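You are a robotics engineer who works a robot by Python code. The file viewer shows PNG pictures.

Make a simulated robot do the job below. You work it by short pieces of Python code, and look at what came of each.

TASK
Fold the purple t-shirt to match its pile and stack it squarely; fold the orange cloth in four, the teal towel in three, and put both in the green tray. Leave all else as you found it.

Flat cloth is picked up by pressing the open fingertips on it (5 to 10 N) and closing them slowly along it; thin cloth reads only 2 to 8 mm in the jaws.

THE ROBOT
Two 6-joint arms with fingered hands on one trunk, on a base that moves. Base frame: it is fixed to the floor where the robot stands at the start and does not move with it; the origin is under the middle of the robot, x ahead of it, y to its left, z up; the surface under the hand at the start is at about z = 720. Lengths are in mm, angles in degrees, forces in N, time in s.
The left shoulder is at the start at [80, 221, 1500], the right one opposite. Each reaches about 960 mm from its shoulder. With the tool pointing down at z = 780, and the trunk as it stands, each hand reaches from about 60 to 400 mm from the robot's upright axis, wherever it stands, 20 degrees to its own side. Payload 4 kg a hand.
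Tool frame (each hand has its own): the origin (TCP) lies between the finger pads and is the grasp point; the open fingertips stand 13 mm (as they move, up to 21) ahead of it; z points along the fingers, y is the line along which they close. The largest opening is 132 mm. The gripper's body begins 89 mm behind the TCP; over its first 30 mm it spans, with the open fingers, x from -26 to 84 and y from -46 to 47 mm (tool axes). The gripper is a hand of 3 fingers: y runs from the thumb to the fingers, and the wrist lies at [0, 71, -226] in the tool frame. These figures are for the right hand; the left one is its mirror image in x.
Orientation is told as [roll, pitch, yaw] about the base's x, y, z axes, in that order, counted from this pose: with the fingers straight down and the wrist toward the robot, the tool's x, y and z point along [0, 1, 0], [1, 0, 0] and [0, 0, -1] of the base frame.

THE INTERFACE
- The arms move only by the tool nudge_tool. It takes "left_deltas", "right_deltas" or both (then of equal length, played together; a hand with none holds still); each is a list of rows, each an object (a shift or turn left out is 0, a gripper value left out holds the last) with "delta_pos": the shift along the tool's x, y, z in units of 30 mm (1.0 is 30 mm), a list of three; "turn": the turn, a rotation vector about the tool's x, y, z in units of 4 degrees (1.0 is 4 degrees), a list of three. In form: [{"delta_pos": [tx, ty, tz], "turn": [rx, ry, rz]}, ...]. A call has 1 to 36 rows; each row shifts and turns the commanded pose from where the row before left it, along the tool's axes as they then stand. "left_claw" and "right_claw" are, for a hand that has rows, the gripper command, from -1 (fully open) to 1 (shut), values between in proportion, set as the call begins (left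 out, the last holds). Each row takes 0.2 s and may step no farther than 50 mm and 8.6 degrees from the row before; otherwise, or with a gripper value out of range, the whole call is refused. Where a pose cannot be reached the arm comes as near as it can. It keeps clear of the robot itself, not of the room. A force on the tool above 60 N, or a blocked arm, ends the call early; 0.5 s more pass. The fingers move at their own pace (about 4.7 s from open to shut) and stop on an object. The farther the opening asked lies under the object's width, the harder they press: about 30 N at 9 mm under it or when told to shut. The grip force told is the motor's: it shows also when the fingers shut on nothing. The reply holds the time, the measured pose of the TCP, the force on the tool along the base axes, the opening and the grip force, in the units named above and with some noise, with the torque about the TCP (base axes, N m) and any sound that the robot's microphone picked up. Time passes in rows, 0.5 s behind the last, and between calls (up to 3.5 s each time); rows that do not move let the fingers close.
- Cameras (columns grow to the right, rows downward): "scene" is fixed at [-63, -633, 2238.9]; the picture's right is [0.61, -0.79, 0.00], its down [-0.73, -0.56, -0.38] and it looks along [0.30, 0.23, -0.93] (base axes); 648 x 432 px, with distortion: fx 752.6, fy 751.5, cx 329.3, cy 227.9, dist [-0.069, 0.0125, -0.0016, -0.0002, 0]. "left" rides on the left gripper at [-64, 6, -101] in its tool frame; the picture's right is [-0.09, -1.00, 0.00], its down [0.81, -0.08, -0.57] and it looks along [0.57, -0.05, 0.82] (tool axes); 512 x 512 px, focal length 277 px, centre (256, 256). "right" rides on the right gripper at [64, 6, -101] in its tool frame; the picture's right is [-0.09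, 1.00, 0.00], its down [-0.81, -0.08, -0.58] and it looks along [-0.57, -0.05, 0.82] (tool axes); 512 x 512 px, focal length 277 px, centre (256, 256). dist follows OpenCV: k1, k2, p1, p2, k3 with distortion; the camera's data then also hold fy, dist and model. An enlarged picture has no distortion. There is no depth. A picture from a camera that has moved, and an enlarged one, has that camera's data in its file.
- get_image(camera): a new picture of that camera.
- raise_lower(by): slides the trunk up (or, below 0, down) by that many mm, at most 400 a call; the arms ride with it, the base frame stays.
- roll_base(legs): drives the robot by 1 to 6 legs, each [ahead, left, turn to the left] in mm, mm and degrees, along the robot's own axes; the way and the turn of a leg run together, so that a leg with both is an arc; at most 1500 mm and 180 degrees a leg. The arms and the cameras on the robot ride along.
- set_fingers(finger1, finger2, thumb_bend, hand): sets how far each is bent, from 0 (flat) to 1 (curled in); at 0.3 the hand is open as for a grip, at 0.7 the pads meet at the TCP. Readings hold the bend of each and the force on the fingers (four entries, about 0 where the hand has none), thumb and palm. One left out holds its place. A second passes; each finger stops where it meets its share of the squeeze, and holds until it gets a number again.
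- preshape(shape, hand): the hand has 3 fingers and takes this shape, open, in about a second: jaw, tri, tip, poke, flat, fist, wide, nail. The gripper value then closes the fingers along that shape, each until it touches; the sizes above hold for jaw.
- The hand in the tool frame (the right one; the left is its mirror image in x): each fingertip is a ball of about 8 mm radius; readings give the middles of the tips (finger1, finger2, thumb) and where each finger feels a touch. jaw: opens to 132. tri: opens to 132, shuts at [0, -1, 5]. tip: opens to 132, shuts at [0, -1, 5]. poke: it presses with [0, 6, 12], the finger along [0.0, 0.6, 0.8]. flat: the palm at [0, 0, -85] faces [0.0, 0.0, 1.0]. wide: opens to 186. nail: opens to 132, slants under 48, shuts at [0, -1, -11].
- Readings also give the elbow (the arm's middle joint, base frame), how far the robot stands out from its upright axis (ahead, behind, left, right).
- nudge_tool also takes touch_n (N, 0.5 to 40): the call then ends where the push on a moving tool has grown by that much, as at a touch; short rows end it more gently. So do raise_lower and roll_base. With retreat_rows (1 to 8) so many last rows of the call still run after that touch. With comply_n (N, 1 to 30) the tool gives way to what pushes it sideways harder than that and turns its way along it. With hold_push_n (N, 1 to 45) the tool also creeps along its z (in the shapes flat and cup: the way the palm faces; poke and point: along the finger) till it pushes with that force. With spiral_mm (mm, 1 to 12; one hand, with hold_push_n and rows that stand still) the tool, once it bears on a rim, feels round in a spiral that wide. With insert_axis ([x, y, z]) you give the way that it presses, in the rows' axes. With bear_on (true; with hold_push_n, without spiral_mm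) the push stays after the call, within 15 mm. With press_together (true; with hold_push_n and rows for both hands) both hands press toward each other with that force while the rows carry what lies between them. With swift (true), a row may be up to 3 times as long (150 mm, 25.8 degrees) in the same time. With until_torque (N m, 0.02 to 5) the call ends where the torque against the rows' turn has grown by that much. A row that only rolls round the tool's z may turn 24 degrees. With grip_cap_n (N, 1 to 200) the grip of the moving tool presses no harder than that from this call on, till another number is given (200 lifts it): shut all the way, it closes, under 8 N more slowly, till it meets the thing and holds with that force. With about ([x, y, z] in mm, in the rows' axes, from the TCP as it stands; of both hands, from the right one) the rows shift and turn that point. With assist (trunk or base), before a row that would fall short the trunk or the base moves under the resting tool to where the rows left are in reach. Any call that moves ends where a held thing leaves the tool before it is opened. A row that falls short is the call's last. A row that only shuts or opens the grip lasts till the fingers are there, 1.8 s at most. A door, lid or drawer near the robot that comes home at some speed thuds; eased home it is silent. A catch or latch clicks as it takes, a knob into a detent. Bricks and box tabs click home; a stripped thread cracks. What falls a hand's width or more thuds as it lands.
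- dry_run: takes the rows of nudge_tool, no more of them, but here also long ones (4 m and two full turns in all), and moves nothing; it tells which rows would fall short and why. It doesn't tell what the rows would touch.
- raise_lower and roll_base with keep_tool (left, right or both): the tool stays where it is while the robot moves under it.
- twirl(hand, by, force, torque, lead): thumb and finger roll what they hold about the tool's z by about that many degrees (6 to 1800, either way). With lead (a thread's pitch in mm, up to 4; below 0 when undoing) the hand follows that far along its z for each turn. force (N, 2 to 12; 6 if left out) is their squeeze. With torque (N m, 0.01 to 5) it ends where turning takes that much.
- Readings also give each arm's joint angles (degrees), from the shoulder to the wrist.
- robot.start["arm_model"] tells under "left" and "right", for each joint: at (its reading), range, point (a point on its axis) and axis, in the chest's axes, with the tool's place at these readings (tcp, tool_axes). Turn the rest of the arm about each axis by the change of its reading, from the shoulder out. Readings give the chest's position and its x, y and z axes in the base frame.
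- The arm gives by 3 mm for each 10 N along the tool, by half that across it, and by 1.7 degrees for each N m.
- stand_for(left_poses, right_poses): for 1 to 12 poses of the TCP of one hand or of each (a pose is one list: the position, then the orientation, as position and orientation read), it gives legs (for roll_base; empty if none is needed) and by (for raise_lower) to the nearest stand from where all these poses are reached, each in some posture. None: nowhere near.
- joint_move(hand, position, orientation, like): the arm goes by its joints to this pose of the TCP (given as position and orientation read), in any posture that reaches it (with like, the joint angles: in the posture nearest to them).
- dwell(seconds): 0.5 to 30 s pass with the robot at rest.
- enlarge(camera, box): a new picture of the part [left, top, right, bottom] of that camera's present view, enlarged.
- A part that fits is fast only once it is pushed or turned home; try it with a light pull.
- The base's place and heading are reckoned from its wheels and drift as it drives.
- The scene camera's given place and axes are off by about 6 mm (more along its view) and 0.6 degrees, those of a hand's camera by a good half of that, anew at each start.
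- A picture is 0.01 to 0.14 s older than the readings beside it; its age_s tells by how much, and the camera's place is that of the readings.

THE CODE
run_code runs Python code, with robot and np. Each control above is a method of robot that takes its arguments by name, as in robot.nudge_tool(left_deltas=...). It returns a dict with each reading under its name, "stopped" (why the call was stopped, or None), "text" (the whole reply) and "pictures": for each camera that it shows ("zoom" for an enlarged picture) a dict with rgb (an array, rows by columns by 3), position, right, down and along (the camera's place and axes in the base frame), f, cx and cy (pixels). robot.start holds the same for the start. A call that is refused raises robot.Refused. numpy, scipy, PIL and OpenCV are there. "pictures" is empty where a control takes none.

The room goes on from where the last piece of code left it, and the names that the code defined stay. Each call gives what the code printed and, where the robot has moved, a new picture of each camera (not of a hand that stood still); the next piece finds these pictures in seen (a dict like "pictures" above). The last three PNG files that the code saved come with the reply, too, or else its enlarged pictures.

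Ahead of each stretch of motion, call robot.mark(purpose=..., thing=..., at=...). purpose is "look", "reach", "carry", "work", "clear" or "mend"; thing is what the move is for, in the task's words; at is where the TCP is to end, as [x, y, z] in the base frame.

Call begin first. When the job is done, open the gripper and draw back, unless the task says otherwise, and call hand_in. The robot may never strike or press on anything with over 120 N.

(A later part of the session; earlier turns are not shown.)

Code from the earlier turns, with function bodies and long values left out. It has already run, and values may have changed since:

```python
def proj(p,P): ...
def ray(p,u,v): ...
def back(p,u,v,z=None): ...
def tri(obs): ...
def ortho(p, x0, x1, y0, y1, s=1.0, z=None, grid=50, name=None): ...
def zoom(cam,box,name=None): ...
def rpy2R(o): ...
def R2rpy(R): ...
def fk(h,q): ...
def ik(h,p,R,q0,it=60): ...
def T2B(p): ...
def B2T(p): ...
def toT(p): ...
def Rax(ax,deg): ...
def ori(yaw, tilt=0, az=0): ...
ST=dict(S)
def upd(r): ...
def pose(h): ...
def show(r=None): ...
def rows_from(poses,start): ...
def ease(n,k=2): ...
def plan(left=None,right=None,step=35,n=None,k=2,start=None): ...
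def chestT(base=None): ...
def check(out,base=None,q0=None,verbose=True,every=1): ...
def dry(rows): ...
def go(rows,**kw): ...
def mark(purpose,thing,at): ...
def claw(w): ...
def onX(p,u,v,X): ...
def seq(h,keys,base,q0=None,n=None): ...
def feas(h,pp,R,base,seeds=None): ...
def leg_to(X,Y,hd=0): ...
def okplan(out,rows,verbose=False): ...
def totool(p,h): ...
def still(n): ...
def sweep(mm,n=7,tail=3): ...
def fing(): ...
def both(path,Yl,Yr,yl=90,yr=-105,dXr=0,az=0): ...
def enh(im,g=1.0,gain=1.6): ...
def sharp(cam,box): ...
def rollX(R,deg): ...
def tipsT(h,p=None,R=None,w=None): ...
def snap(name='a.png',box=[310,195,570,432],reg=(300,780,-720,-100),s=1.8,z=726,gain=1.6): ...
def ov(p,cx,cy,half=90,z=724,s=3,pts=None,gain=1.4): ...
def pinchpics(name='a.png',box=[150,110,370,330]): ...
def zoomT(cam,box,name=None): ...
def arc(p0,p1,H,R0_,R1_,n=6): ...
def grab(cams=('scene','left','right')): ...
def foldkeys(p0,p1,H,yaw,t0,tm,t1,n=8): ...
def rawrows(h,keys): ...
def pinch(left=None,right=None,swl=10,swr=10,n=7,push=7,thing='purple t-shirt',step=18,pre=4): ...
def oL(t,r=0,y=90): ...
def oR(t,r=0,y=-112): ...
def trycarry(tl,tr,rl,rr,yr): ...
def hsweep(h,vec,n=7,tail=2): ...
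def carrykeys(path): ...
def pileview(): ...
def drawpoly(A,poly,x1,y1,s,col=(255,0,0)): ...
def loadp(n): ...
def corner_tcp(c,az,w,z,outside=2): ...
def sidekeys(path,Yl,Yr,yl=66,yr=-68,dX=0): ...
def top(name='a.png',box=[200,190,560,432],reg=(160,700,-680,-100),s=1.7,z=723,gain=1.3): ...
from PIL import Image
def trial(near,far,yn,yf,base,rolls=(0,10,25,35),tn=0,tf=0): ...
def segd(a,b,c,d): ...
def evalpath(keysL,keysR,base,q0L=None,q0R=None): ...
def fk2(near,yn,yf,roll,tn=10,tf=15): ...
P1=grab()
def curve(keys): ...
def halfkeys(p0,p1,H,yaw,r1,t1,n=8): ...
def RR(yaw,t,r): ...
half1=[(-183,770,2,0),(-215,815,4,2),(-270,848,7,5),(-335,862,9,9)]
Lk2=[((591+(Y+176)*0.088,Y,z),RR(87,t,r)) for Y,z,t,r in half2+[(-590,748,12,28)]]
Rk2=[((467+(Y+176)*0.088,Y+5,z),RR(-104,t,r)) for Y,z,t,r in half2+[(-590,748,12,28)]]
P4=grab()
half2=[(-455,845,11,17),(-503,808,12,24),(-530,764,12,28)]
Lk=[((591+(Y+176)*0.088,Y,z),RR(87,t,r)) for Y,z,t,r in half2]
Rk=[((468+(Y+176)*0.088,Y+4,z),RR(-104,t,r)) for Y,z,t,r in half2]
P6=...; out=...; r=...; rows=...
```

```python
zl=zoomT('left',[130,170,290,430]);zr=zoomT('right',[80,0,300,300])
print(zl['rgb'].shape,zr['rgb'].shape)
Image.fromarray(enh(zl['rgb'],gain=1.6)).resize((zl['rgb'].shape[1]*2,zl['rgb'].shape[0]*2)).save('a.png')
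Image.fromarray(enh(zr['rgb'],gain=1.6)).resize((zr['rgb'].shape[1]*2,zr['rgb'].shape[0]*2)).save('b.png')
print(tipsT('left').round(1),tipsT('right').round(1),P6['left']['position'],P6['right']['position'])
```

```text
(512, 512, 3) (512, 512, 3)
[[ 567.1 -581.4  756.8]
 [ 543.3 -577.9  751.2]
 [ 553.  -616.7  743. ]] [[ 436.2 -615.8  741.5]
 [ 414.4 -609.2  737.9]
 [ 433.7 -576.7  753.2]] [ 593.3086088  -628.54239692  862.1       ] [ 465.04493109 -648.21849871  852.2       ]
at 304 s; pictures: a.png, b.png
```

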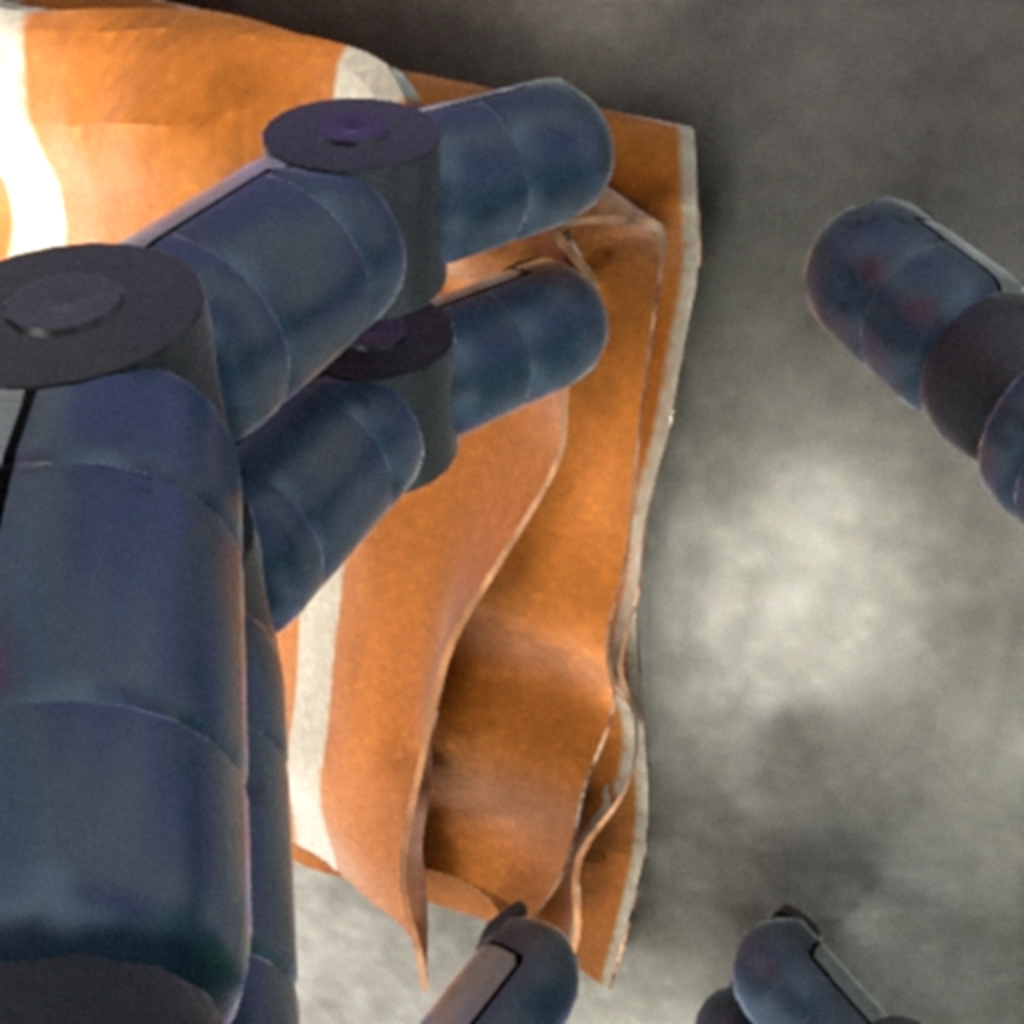

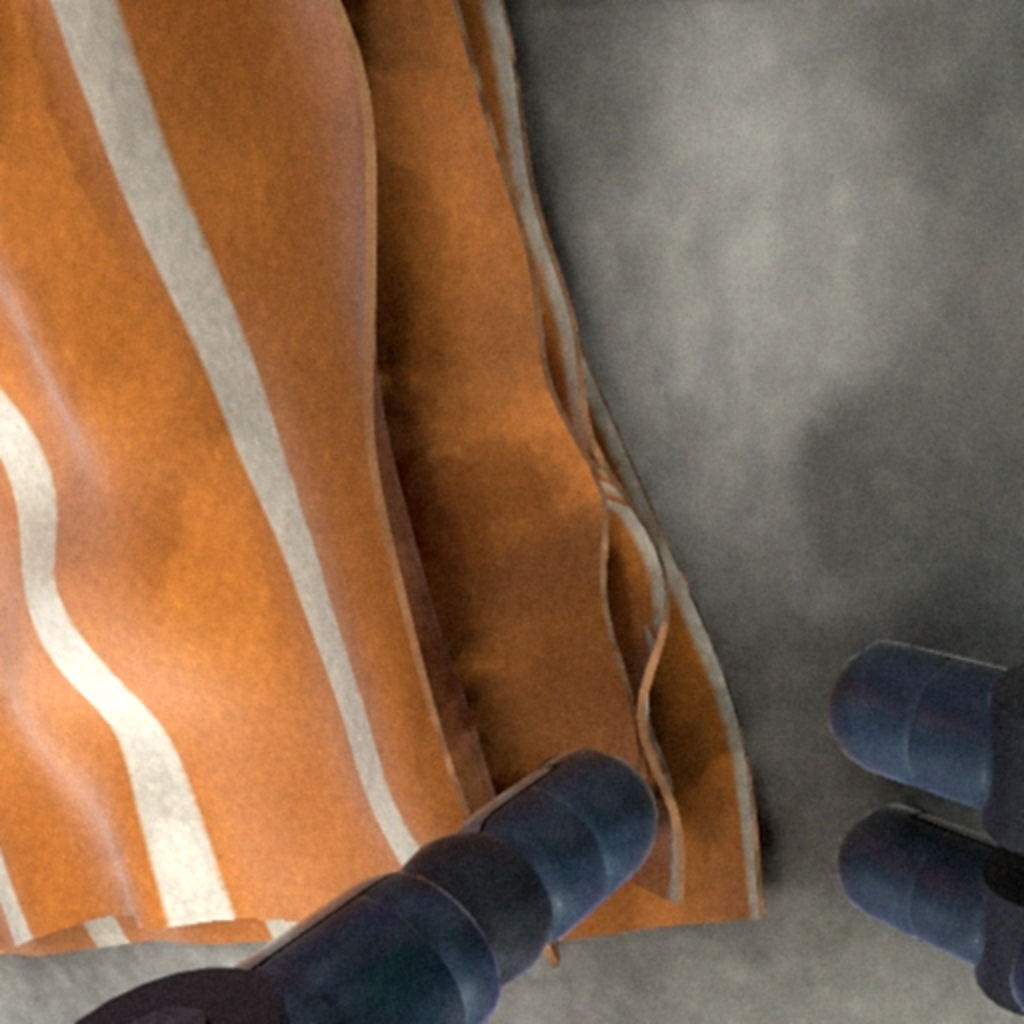

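```python
ZT=zoomT('scene',[275,100,415,230])
Image.fromarray(enh(ZT['rgb'],gain=2.0)).resize((ZT['rgb'].shape[1]*2,ZT['rgb'].shape[0]*2),Image.LANCZOS).save('a.png')
Image.fromarray(enh(ortho(ZT,460,820,-160,180,3,z=728,grid=50),gain=2.0)).save('b.png')
Image.fromarray(enh(P1['left']['rgb'],gain=2.0)[0:160,0:260]).resize((1040,640),Image.LANCZOS).save('c.png')
```

```text
at 304 s; pictures: a.png, b.png, c.png
```

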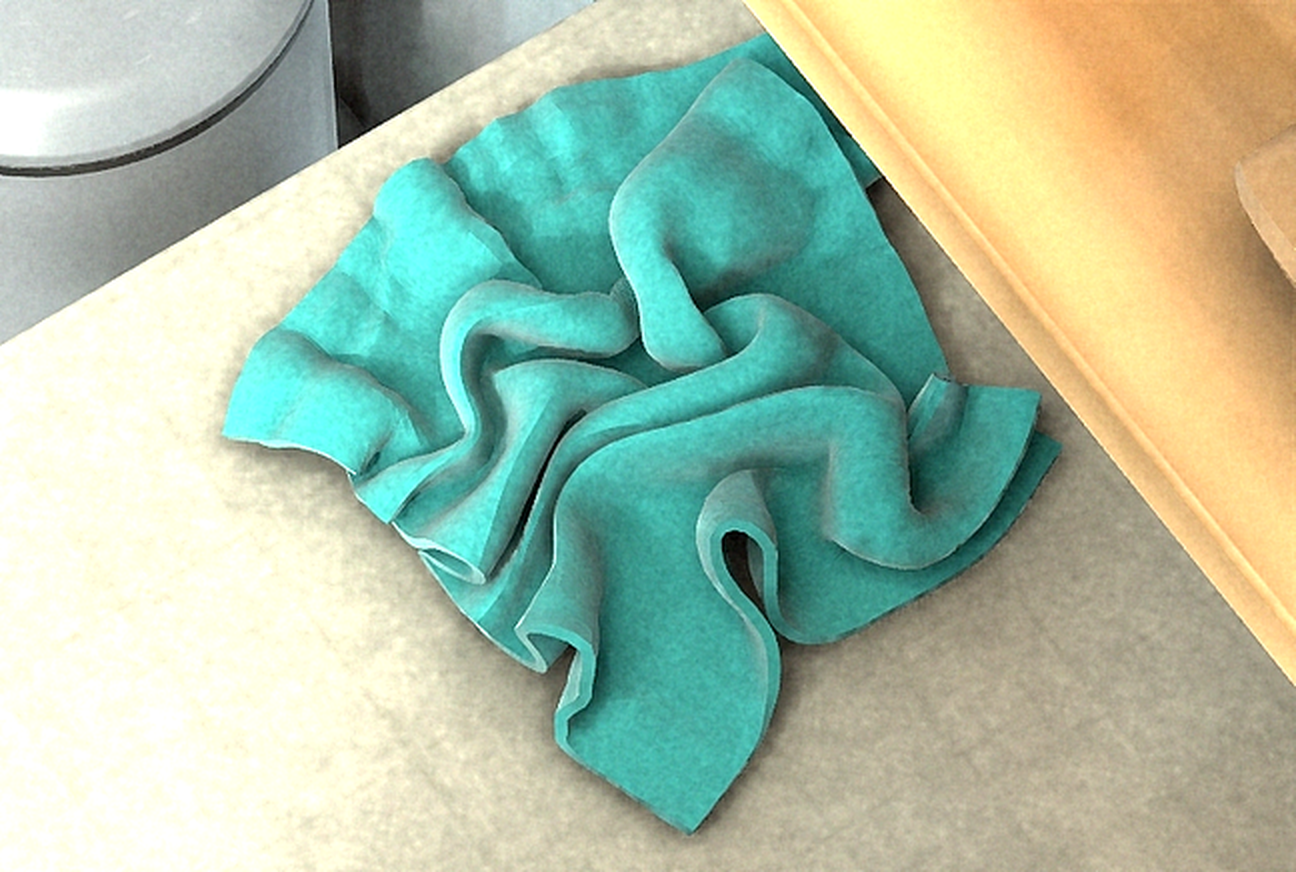

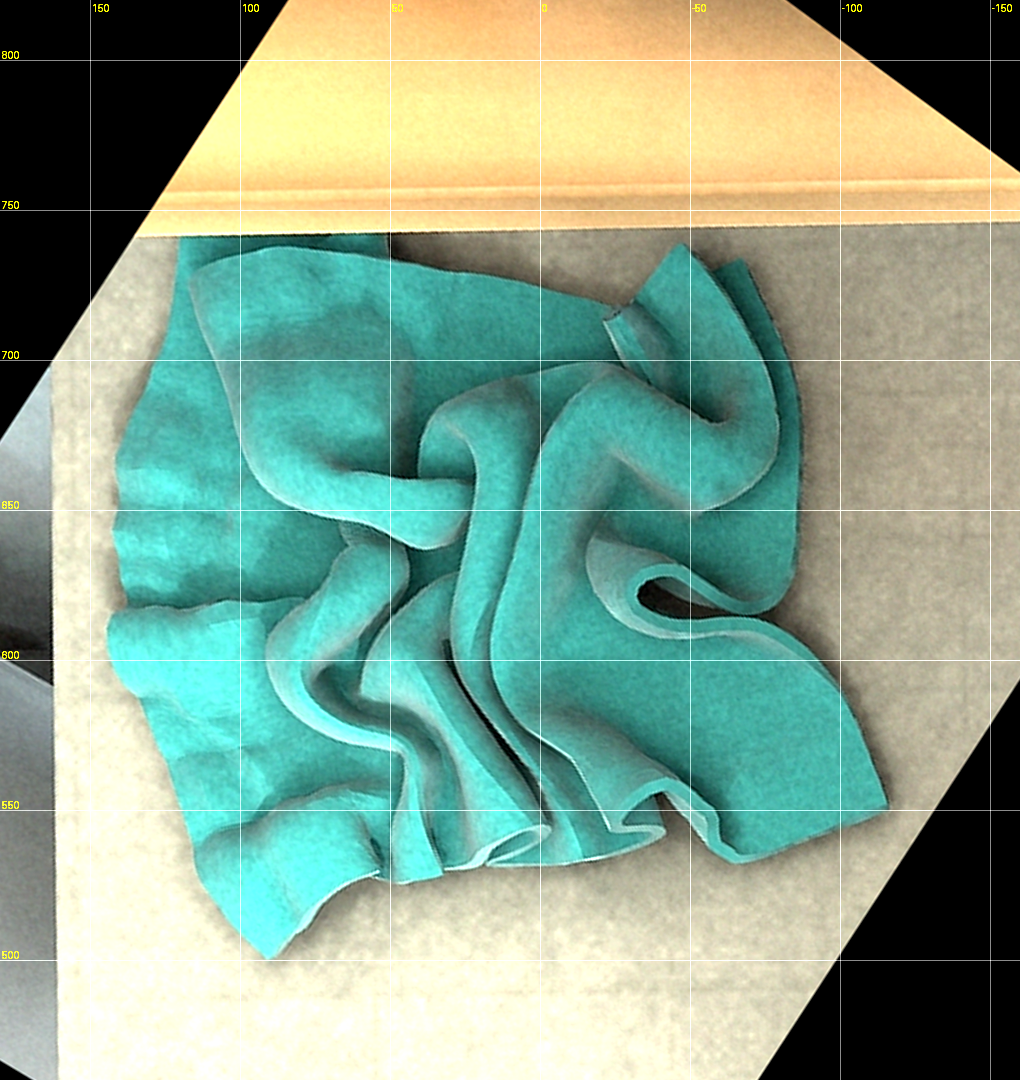

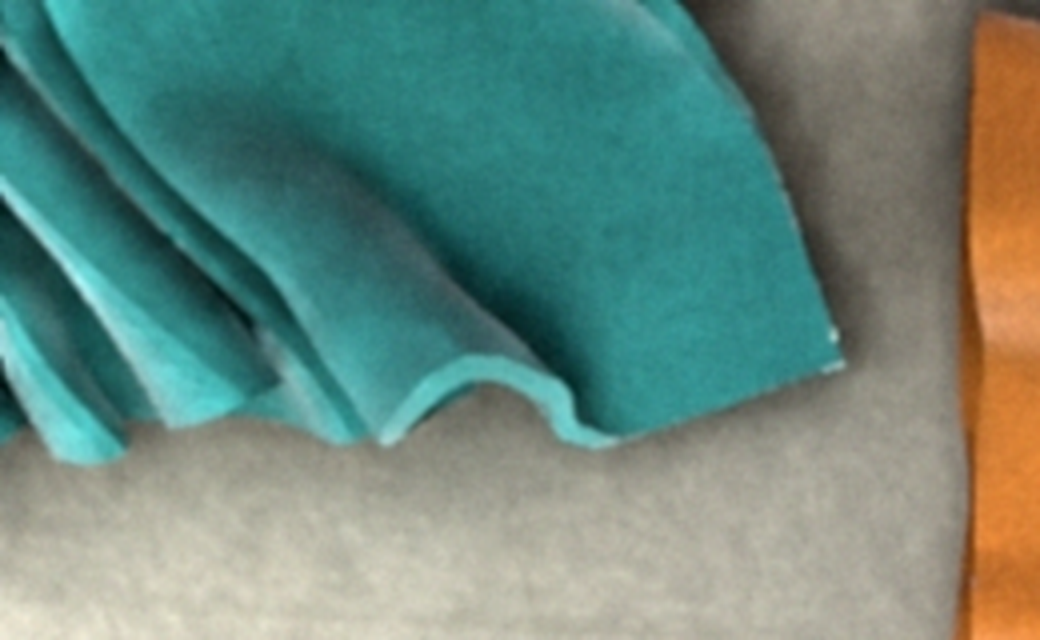

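```python
Lk=[((556,-600,785),RR(87,13,12)),((565,-520,830),RR(92,12,5)),((575,-380,850),RR(115,10,0))]
Rk=[((432,-590,780),RR(-104,10,16)),((452,-530,785),RR(-102,6,17)),((462,-497,768),RR(-100,4,18)),((463,-497,749),RR(-100,4,18))]
out,rows=plan(left=Lk,right=Rk,step=25,k=2)
ok1=okplan(out,rows)
st={'left':out['left'][-1],'right':out['right'][-1]}
out2,rows2=plan(right=[((458,-545,747),RR(-100,4,18)),((455,-578,746),RR(-100,4,18))],step=12,k=2,start=st)
print(tipsT('right',*out2['right'][-1]).round(1))
print(evalpath(out['left'],out['right'],(28,-406,0,1320),list(ST['left_joint angles']),list(ST['right_joint angles'])))
if ok1:
    mark('reach','orange cloth',(463,-497,749))
    r=go(rows)
    out2,rows2=plan(right=[((458,-545,747),RR(-100,4,18)),((455,-578,746),RR(-100,4,18))],step=12,k=2)
    if okplan(out2,rows2):
        mark('work','orange cloth',(455,-578,746))
        r=go(rows2)
        P7=grab()
        Image.fromarray(enh(np.hstack([P7['left']['rgb'],P7['right']['rgb']]),gain=1.3)).resize((1536,768),Image.LANCZOS).save('h.png')
        top('a.png',box=[330,230,540,432],reg=(350,650,-650,-300),s=2.4,z=728)
```

```text
rows 13 ik err 0.3 max joint step 6.4 dry: every row is in reach
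[[ 464.  -596.3  735.2]
 [ 441.3 -592.2  734.6]
 [ 458.6 -557.9  748.2]]
(np.float64(0.3), 123, 21)
left [ 576.2 -379.8  848.8] rpy [ -8.6   4.5 114.4] F [ 0.6  0.8 -1.2] w 22.6 gf 0.2 q [-17.8, 8.2, 0.0, 107.1, 26.8, -78.4, 132.7]
right [ 463.8 -496.2  748.4] rpy [   0.6   18.  -100.5] F [-0.4  0.7 -1. ] w 23.2 gf 0.1 q [0.4, -8.9, 0.0, 104.8, 56.9, -84.1, 100.0]
base [  28.1 -406.4] 0.0 chest z 1320.5 t 306.8
rows 9 ik err 0.2 max joint step 2.1 dry: every row is in reach
left [ 576.2 -380.2  848.8] rpy [ -8.6   4.4 114.4] F [ 0.4  0.7 -1.2] w 22.6 gf 0.1 q [-17.8, 8.2, 0.0, 107.1, 26.7, -78.4, 132.8]
right [ 454.5 -577.9  746.3] rpy [   0.8   18.5 -100.4] F [-0.3  0.9 -1.2] w 23.2 gf 0.1 q [15.2, -8.7, 0.0, 104.1, 58.9, -96.2, 91.5]
base [  28.1 -406.4] 0.0 chest z 1320.5 t 309.1
at 309 s; pictures: scene, right, left, h.png, a.png
```

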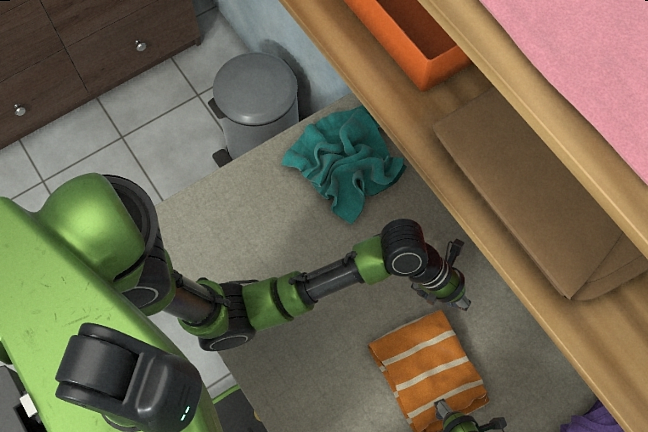

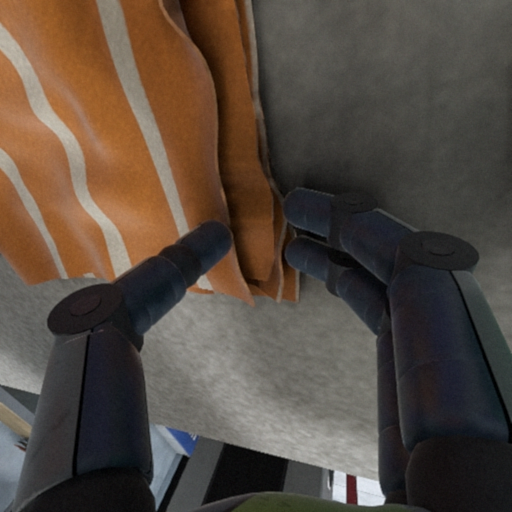

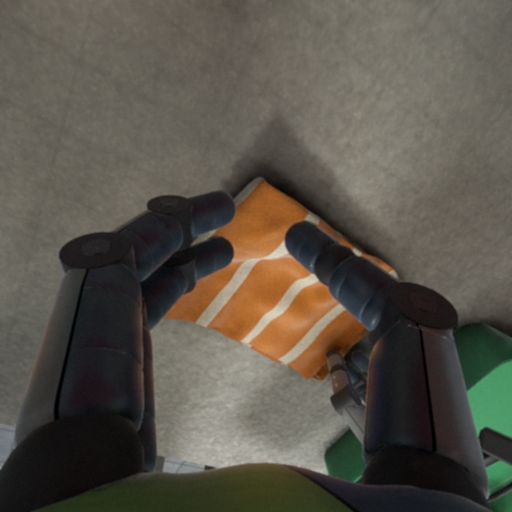

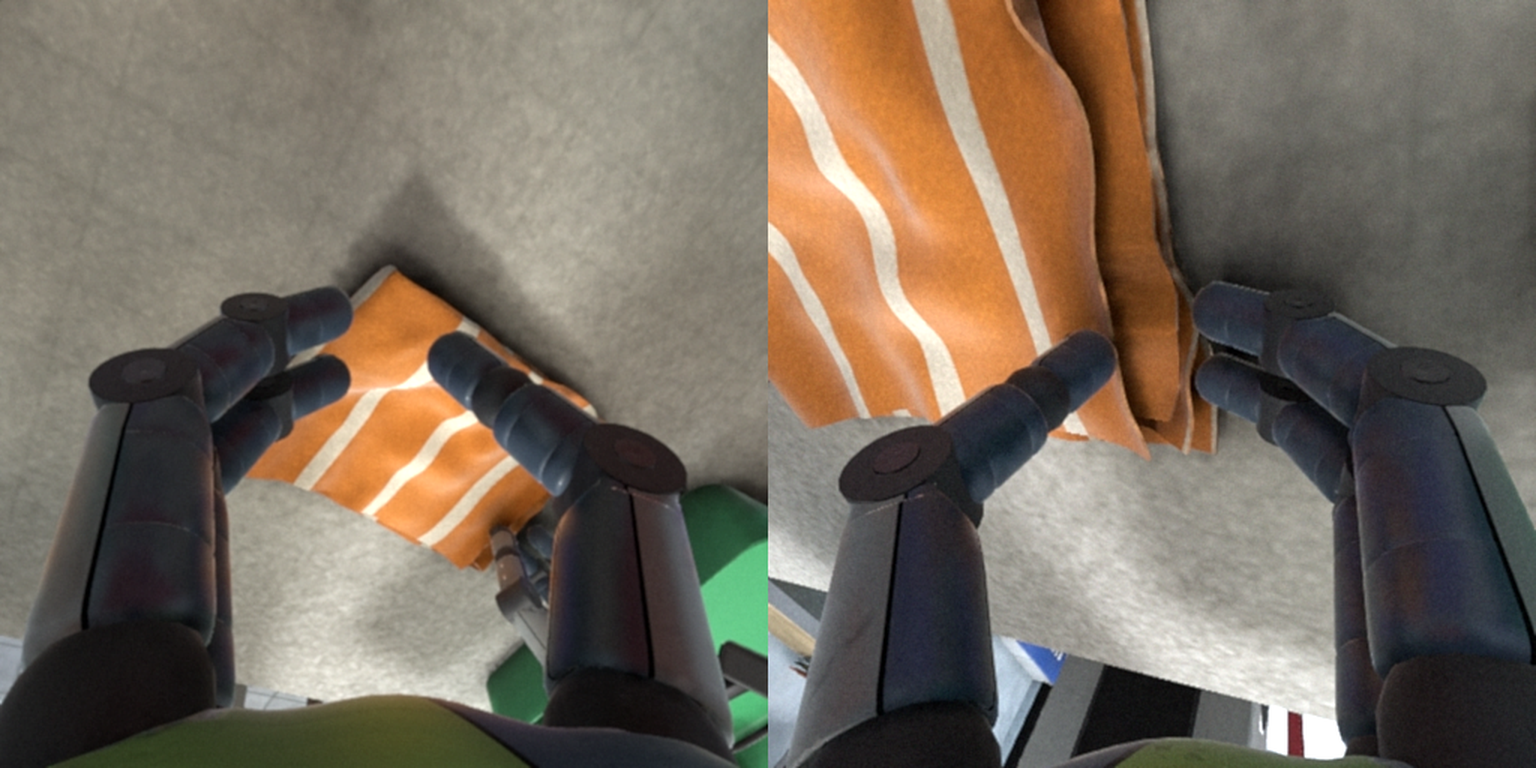

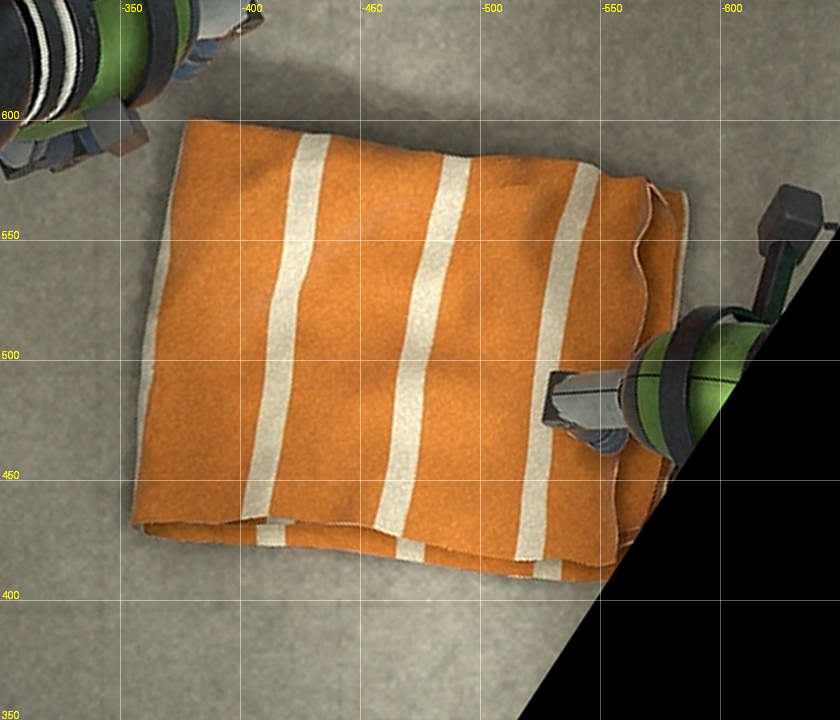

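```python
Lk=[((580,-320,855),RR(130,8,0)),((585,-240,850),RR(148,5,0))]
Rk=[((452,-603,752),RR(-100,4,16)),((460,-605,800),RR(-104,6,10)),((510,-520,850),RR(-112,6,3)),((560,-430,850),RR(-120,5,0))]
out,rows=plan(left=Lk,right=Rk,step=28,k=2)
if okplan(out,rows):
    mark('clear','orange cloth',(460,-605,800))
    r=go(rows,left_claw=claw(46),right_claw=claw(46))
    PO=grab()
    mark('reach','teal towel',(452,76,850))
    l1=leg_to(-110,-250,0); l2=[0,160,0]
    r=upd(robot.roll_base(legs=[l1,l2])); show(r); print(r['stopped'])
    P8=grab()
    Image.fromarray(enh(np.hstack([P8['left']['rgb'],P8['right']['rgb']]),gain=1.3)).resize((1536,768),Image.LANCZOS).save('h.png')
    top('a.png',box=[330,230,540,432],reg=(350,650,-650,-300),s=2.4,z=728)
```

```text
rows 13 ik err 0.3 max joint step 6.3 dry: every row is in reach
left [ 585.4 -239.2  849.4] rpy [ -2.8   4.5 148. ] F [-0.3  0.1 -1.1] w 45.3 gf 0.0 q [-2.3, 4.8, 0.0, 111.8, 18.9, -75.9, 151.5]
right [ 560.3 -430.2  849.4] rpy [   4.3    2.6 -120.1] F [-0.6 -0.2 -0.4] w 46.4 gf 0.0 q [-19.2, 8.3, 0.0, 107.9, 23.8, -80.2, 141.4]
base [  28.1 -406.4] 0.0 chest z 1320.5 t 312.3
left [448.3  79.1 849.4] rpy [ -2.8   4.5 147.5] F [ 0.5  0.3 -0.9] w 45.3 gf 0.1 q [-2.2, 4.8, 0.0, 111.9, 19.0, -76.0, 151.4]
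right [ 421.9 -111.8  849.8] rpy [   4.3    2.5 -120.5] F [-0.1 -0.3 -0.4] w 46.4 gf 0.0 q [-19.2, 8.3, 0.0, 108.0, 23.8, -80.2, 141.4]
base [-105.5  -84.8] -0.3 chest z 1320.5 t 315.5
None
at 315 s; pictures: scene, right, left, h.png, a.png
```

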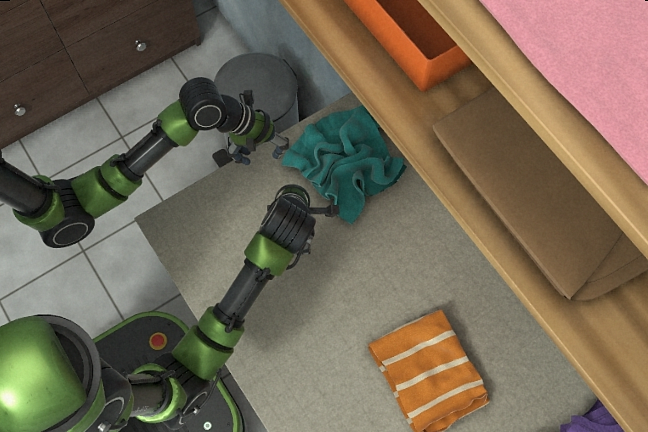

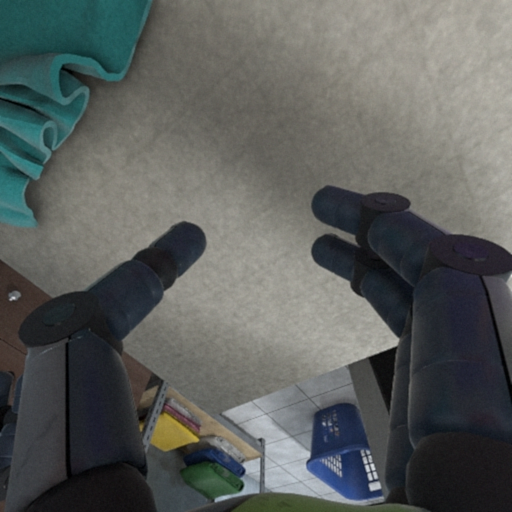

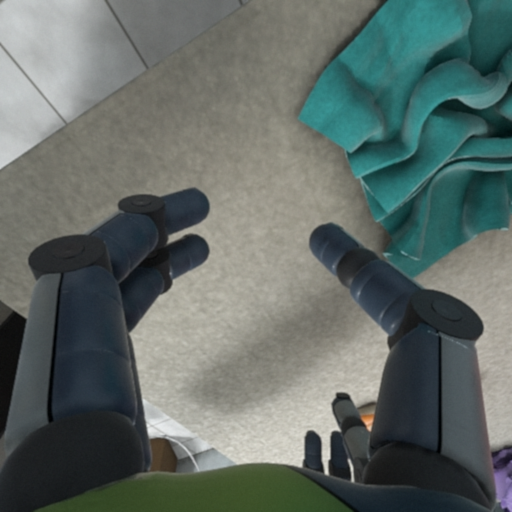

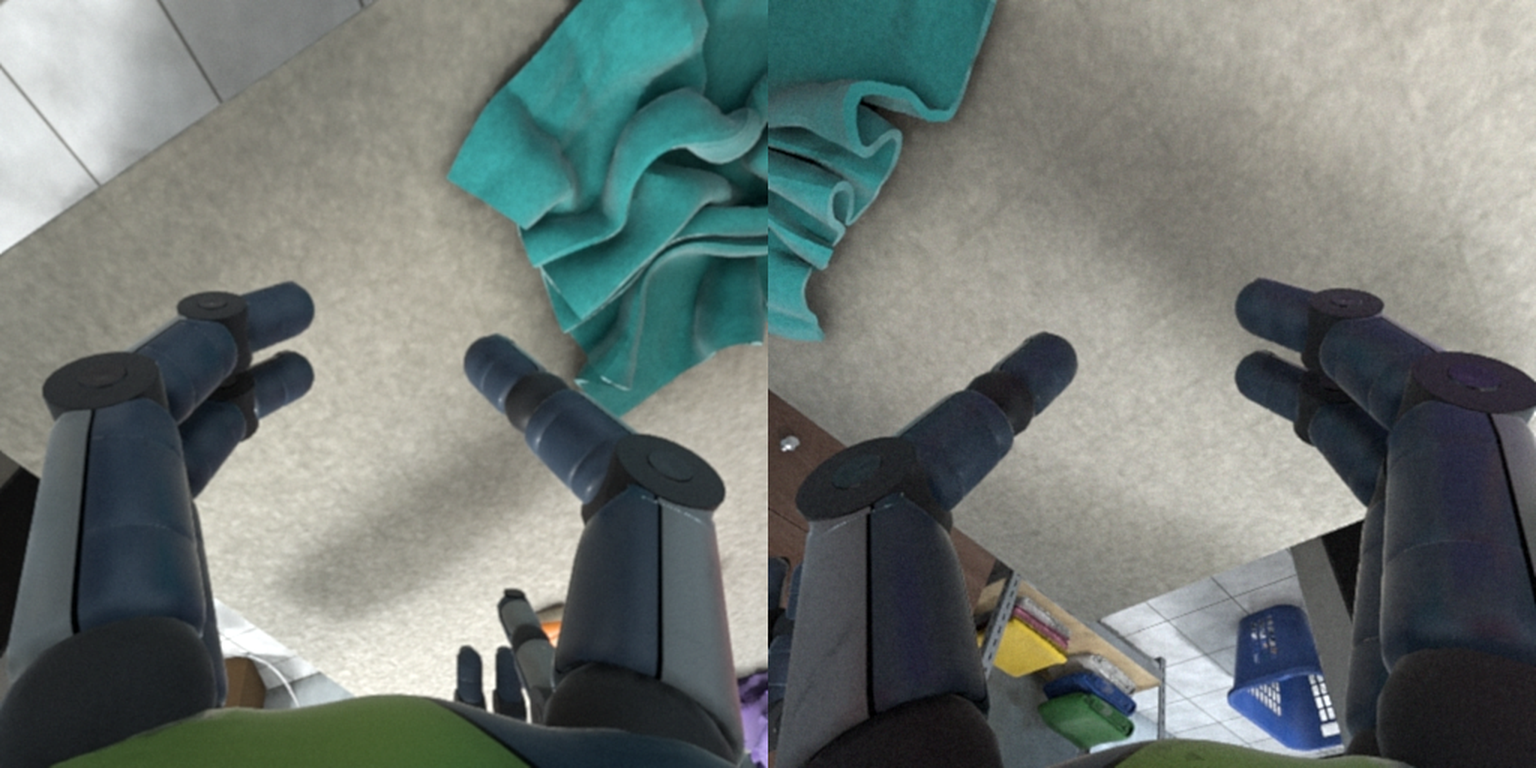

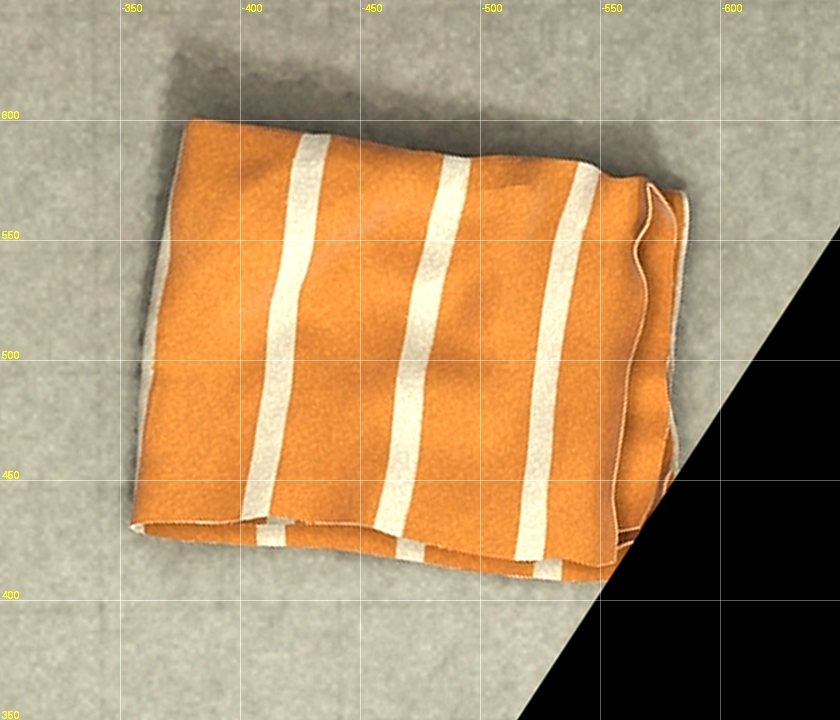

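```python
print(tri([(P8['left'],298.5,119),(P8['right'],36,226)]))
print(back(P8['left'],298.5,119,724), back(P8['left'],411,277,724), back(P8['right'],121,81,724))
zl=zoomT('left',[280,30,460,210]); zr=zoomT('right',[0,30,200,230])
Image.fromarray(enh(np.hstack([zl['rgb'],zr['rgb']]),gain=1.7)).save('a.png')
Image.fromarray(np.hstack([ov(zl,540,70,half=70,z=728,s=4,gain=1.7),ov(P8['right'],530,-40,half=70,z=724,s=4,gain=1.7)])).save('b.png')
```

```text
(array([502.98799053,  90.87259729, 728.93674922]), [array([ 1.6, -0.8]), array([1.3, 0.9])])
[502.45746025  89.92489151 724.        ] [ 553.35663444 -113.37830444  724.        ] [533.75545229 -63.94232022 724.        ]
at 315 s; pictures: a.png, b.png
```

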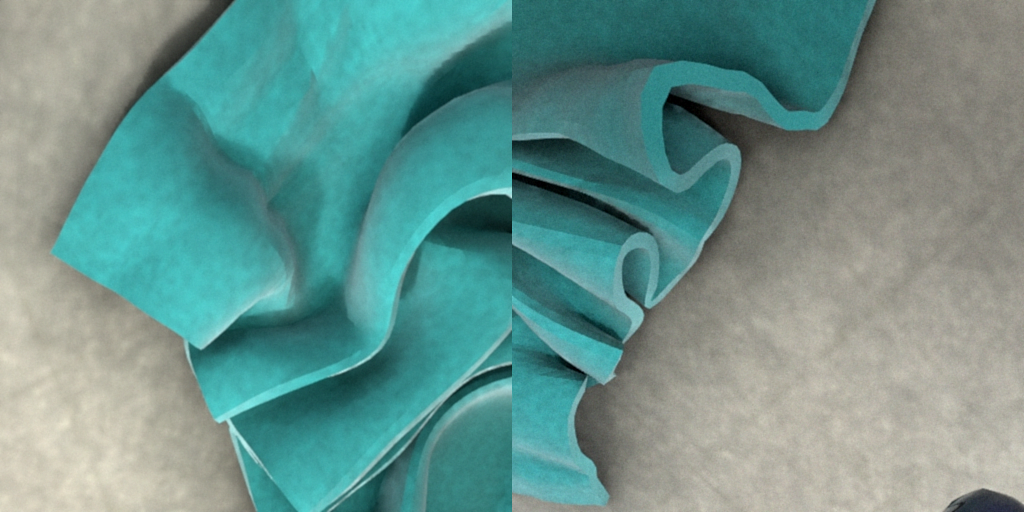

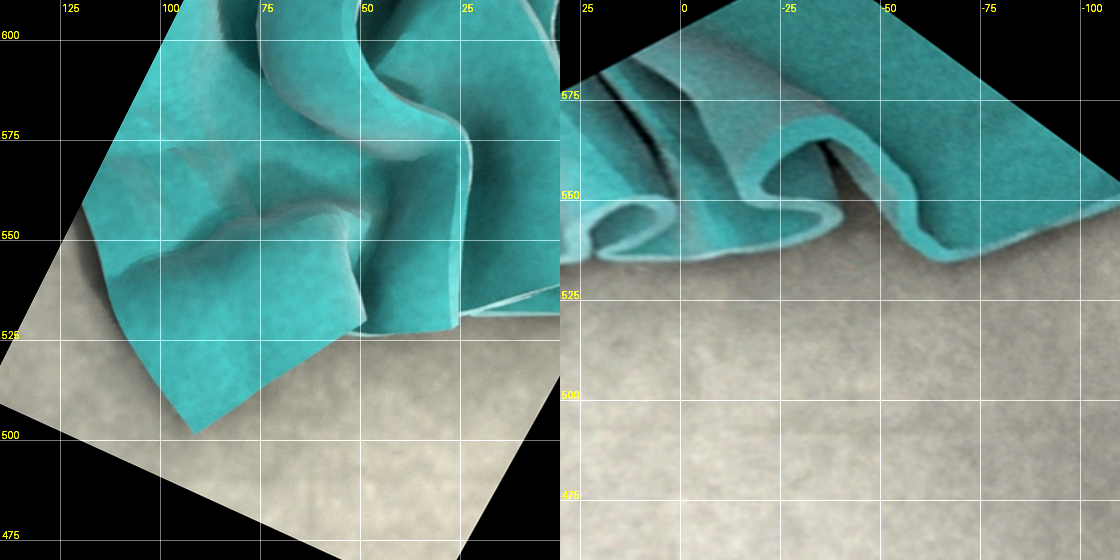

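```python
def tcp_from_F(F,az,w,z):
    o=np.array([np.cos(np.radians(az)),np.sin(np.radians(az))]);q=np.array(F,float)-o*(w/2+7.5);return np.array([q[0],q[1],z])
pL=tcp_from_F((501,99),155,46,744);pR=tcp_from_F((551,-118),-118,46,742)
RL=ori(155,3.5,-25);RRr=ori(-118,3.5,62)
print(tipsT('left',pL,RL).round(1),tipsT('right',pR,RRr).round(1))
out,rows=plan(left=[(pL+[-22,0,62],RL),(pL+[-2,0,25],RL),(pL,RL)],right=[(pR+[-35,-5,68],RRr),(pR+[-3,-1,25],RRr),(pR,RRr)],step=22,k=3)
if okplan(out,rows,True):
    mark('reach','teal towel',pL-[0,0,7])
    r=go(rows)
    r=go({h:still(4) for h in('left','right')},hold_push_n=7)
    fing()
    pinchpics('a.png',[110,90,410,390])
```

```text
[[505.4 110.1 737.5]
 [496.   87.9 736.3]
 [558.6  72.7 741.8]] [[ 561.6 -123.2  734.7]
 [ 540.3 -112.5  735.1]
 [ 579.8  -62.4  739.7]]
l 0 [452.  80. 848.] q [ -2.   6. 110.  19. -75. 152.] e 0.1 elb [ 49. 133. 951.] wr [ 372.  118. 1067.]
l 3 [483.  84. 829.] q [ -2.  10. 102.  18. -72. 154.] e 0.3 elb [ 73. 133. 957.] wr [ 405.  121. 1049.]
l 6 [514.  86. 796.] q [ -1.  14.  92.  17. -65. 155.] e 0.0 elb [ 98. 133. 964.] wr [ 438.  122. 1017.]
l 9 [528.  86. 756.] q [ -1.  15.  83.  18. -58. 153.] e 0.2 elb [108. 133. 968.] wr [452. 122. 977.]
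l 11 [529.  86. 744.] q [ -1.  15.  81.  19. -56. 152.] e 0.0 elb [108. 133. 968.] wr [452. 122. 965.]
r 0 [ 428. -111.  850.] q [-19.  10. 106.  24. -80. 141.] e 0.1 elb [  65. -274.  958.] wr [ 373. -172. 1071.]
r 3 [ 479. -103.  838.] q [-17.  17.  94.  28. -78. 137.] e 0.0 elb [ 111. -264.  974.] wr [ 431. -170. 1060.]
r 6 [532. -96. 808.] q [-15.  26.  76.  32. -72. 130.] e 0.0 elb [ 161. -256. 1000.] wr [ 493. -170. 1029.]
r 9 [564. -92. 759.] q [-14.  32.  57.  36. -62. 123.] e 0.0 elb [ 193. -249. 1022.] wr [ 524. -166.  980.]
r 11 [565. -91. 742.] q [-15.  33.  53.  37. -59. 120.] e 0.1 elb [ 197. -248. 1026.] wr [ 526. -165.  963.]
rows 12 ik err 0.3 max joint step 7.1 dry: every row is in reach
left [528.7  85.5 743.9] rpy [-1.000e-01  3.400e+00  1.547e+02] F [ 0.2  0.4 -0.3] w 45.3 gf 0.0 q [-1.2, 14.7, 0.0, 81.6, 19.2, -56.6, 151.4]
right [565.7 -92.1 742.2] rpy [ 1.000e-01  3.600e+00 -1.181e+02] F [-0.2 -0.4  0. ] w 46.4 gf 0.0 q [-14.7, 31.8, 0.0, 55.0, 36.2, -59.4, 121.2]
base [-105.5  -84.8] -0.3 chest z 1320.5 t 318.4
left [529.2  85.1 736. ] rpy [-1.000e-01  3.300e+00  1.548e+02] F [-2.2 -0.3  7.2] w 46.0 gf 0.0 q [-1.2, 15.2, 0.0, 79.3, 19.4, -55.2, 151.0]
right [565.8 -91.2 735.5] rpy [ 1.000e-01  3.400e+00 -1.181e+02] F [-2.3  0.   8.8] w 47.4 gf 0.0 q [-14.9, 32.8, 0.0, 52.0, 36.6, -57.9, 120.1]
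base [-105.6  -84.8] -0.3 chest z 1320.7 t 319.9
left [3.4, 3.9, 0.0, 0.0, 0.0, 0.0] [[-11.9, 31.5, 4.6], [12.2, 30.7, 5.8], [-0.5, -32.6, 4.2]] [[-11.1, 31.4, 13.6], [12.5, 31.2, 13.7], None]
right [2.4, 6.2, 0.0, 0.1, 0.1, 0.0] [[11.8, 30.5, 5.4], [-12.0, 31.0, 5.0], [-0.7, -31.9, 4.3]] [[11.2, 29.6, 14.5], [-12.0, 31.1, 14.4], None]
at 320 s; pictures: scene, right, left, a.png
```

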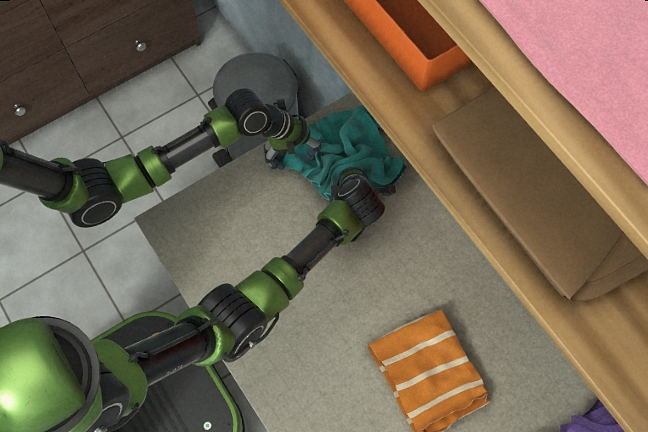

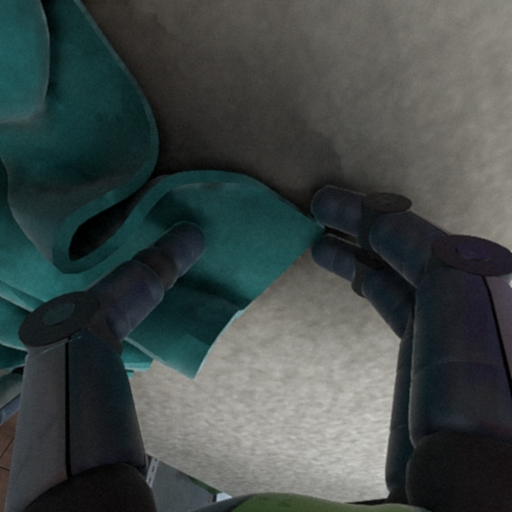

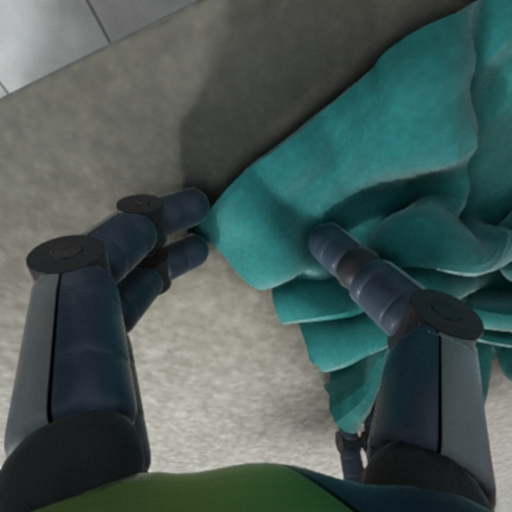

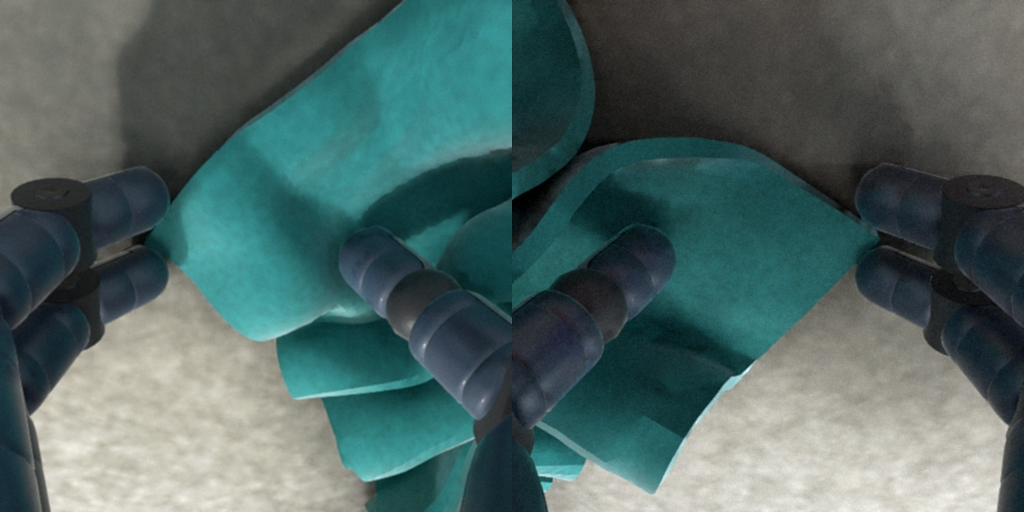

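```python
mark('work','teal towel',(538,81,736))
def closing(mm,unt,n=8,tail=3):
    rows=sweep(mm,n,tail)
    for i in range(2): rows[i]=dict(rows[i],turn=[-unt/8,0,0])
    return rows
r=go({'left':closing(12,1.0),'right':closing(12,1.6)},hold_push_n=7,left_claw=1,right_claw=1)
fing()
pinchpics('a.png',[110,90,410,390])
```

```text
left [541.   79.  733.4] rpy [ -0.3   2.8 154.8] F [ 1.8 -0.   3.2] w 13.3 gf 30.3 q [-2.0, 17.3, 0.0, 76.2, 18.6, -54.3, 151.6]
right [572.  -81.  734.3] rpy [   0.     2.1 -118.1] F [-2.2 -2.4  6.3] w 7.9 gf 9.8 q [-16.0, 35.5, 0.0, 47.6, 35.5, -56.6, 120.7]
base [-105.4  -84.9] -0.3 chest z 1320.5 t 322.7
left [2.6, 0.0, 0.1, 0.0, 0.0, 0.1] [[-11.9, 2.4, 4.3], [12.0, 12.7, -0.4], [-0.2, -9.6, 0.4]] [[-9.5, 1.0, 12.2], None, None]
right [0.6, 0.5, 0.0, 0.0, 0.0, 0.0] [[12.5, 0.8, 4.8], [-11.5, 3.3, 4.7], [0.4, -20.0, 2.5]] [[11.1, 0.3, 15.3], [-12.4, 1.7, 14.3], None]
at 323 s; pictures: scene, right, left, a.png
```

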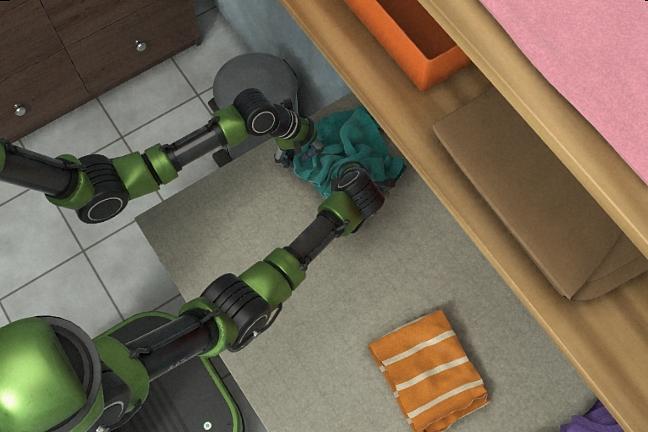

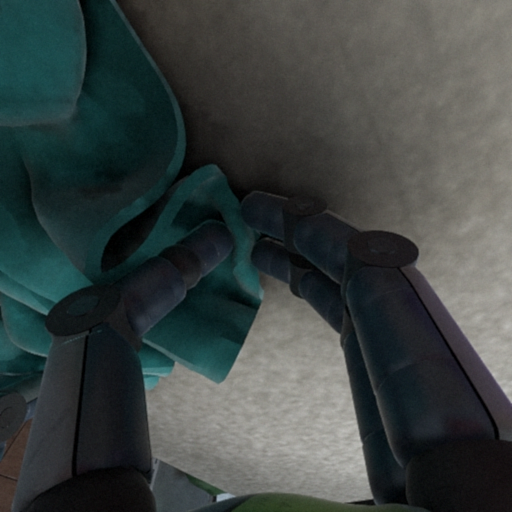

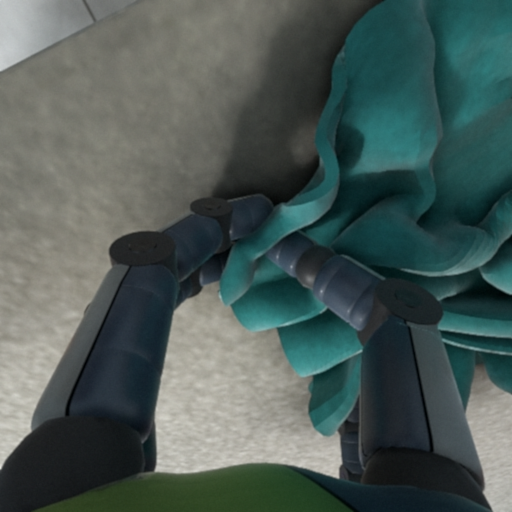

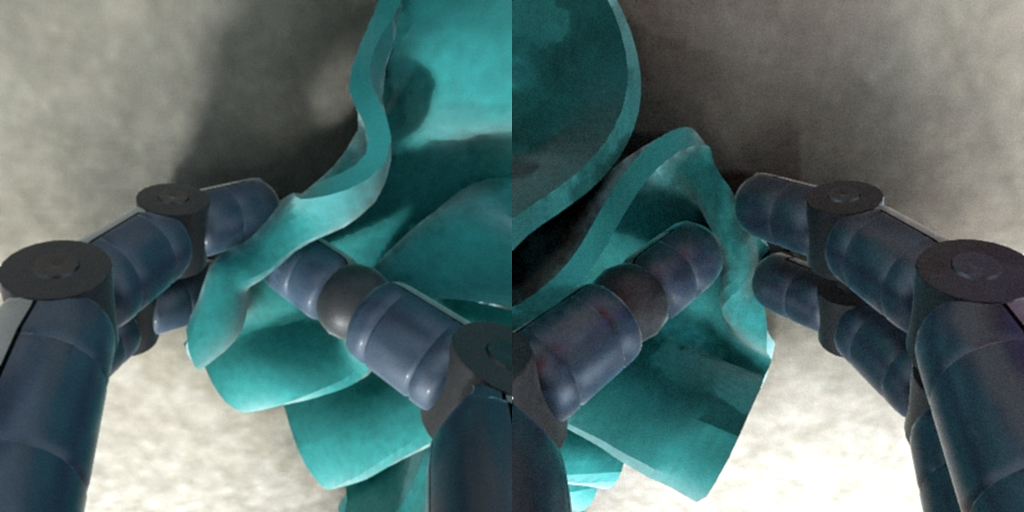

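```python
r=go({'right':still(3)},hold_push_n=6,right_claw=1)
fing()
zr=zoomT('right',[170,140,330,300]);zl=zoomT('left',[280,360,400,480])
Image.fromarray(enh(np.hstack([zl['rgb'],zr['rgb']]),gain=2)).save('a.png')
```

```text
left [541.3  79.2 734.2] rpy [ -0.3   2.9 154.8] F [ 1.8 -0.7  4.3] w 10.0 gf 29.8 q [-2.1, 17.2, 0.0, 76.4, 18.6, -54.3, 151.6]
right [572.9 -79.6 733.2] rpy [   0.     2.2 -118.1] F [0.  1.4 5.9] w 7.3 gf 30.3 q [-16.1, 35.6, 0.0, 47.1, 35.7, -56.2, 120.5]
base [-105.5  -84.8] -0.3 chest z 1320.6 t 323.6
left [3.7, 0.1, 0.0, 0.1, 0.0, 0.1] [[-12.2, 2.6, 5.1], [11.7, 11.9, 1.1], [-0.4, -9.2, 1.1]] [[-10.4, 0.9, 14.4], None, None]
right [0.0, 0.0, 0.0, 0.0, 0.0, 0.0] [[12.2, -0.8, 4.8], [-11.4, -0.4, 3.3], [-0.7, -16.7, 1.9]] [[11.1, 0.3, 15.3], [-12.4, 1.7, 14.3], None]
at 324 s; pictures: scene, a.png
```

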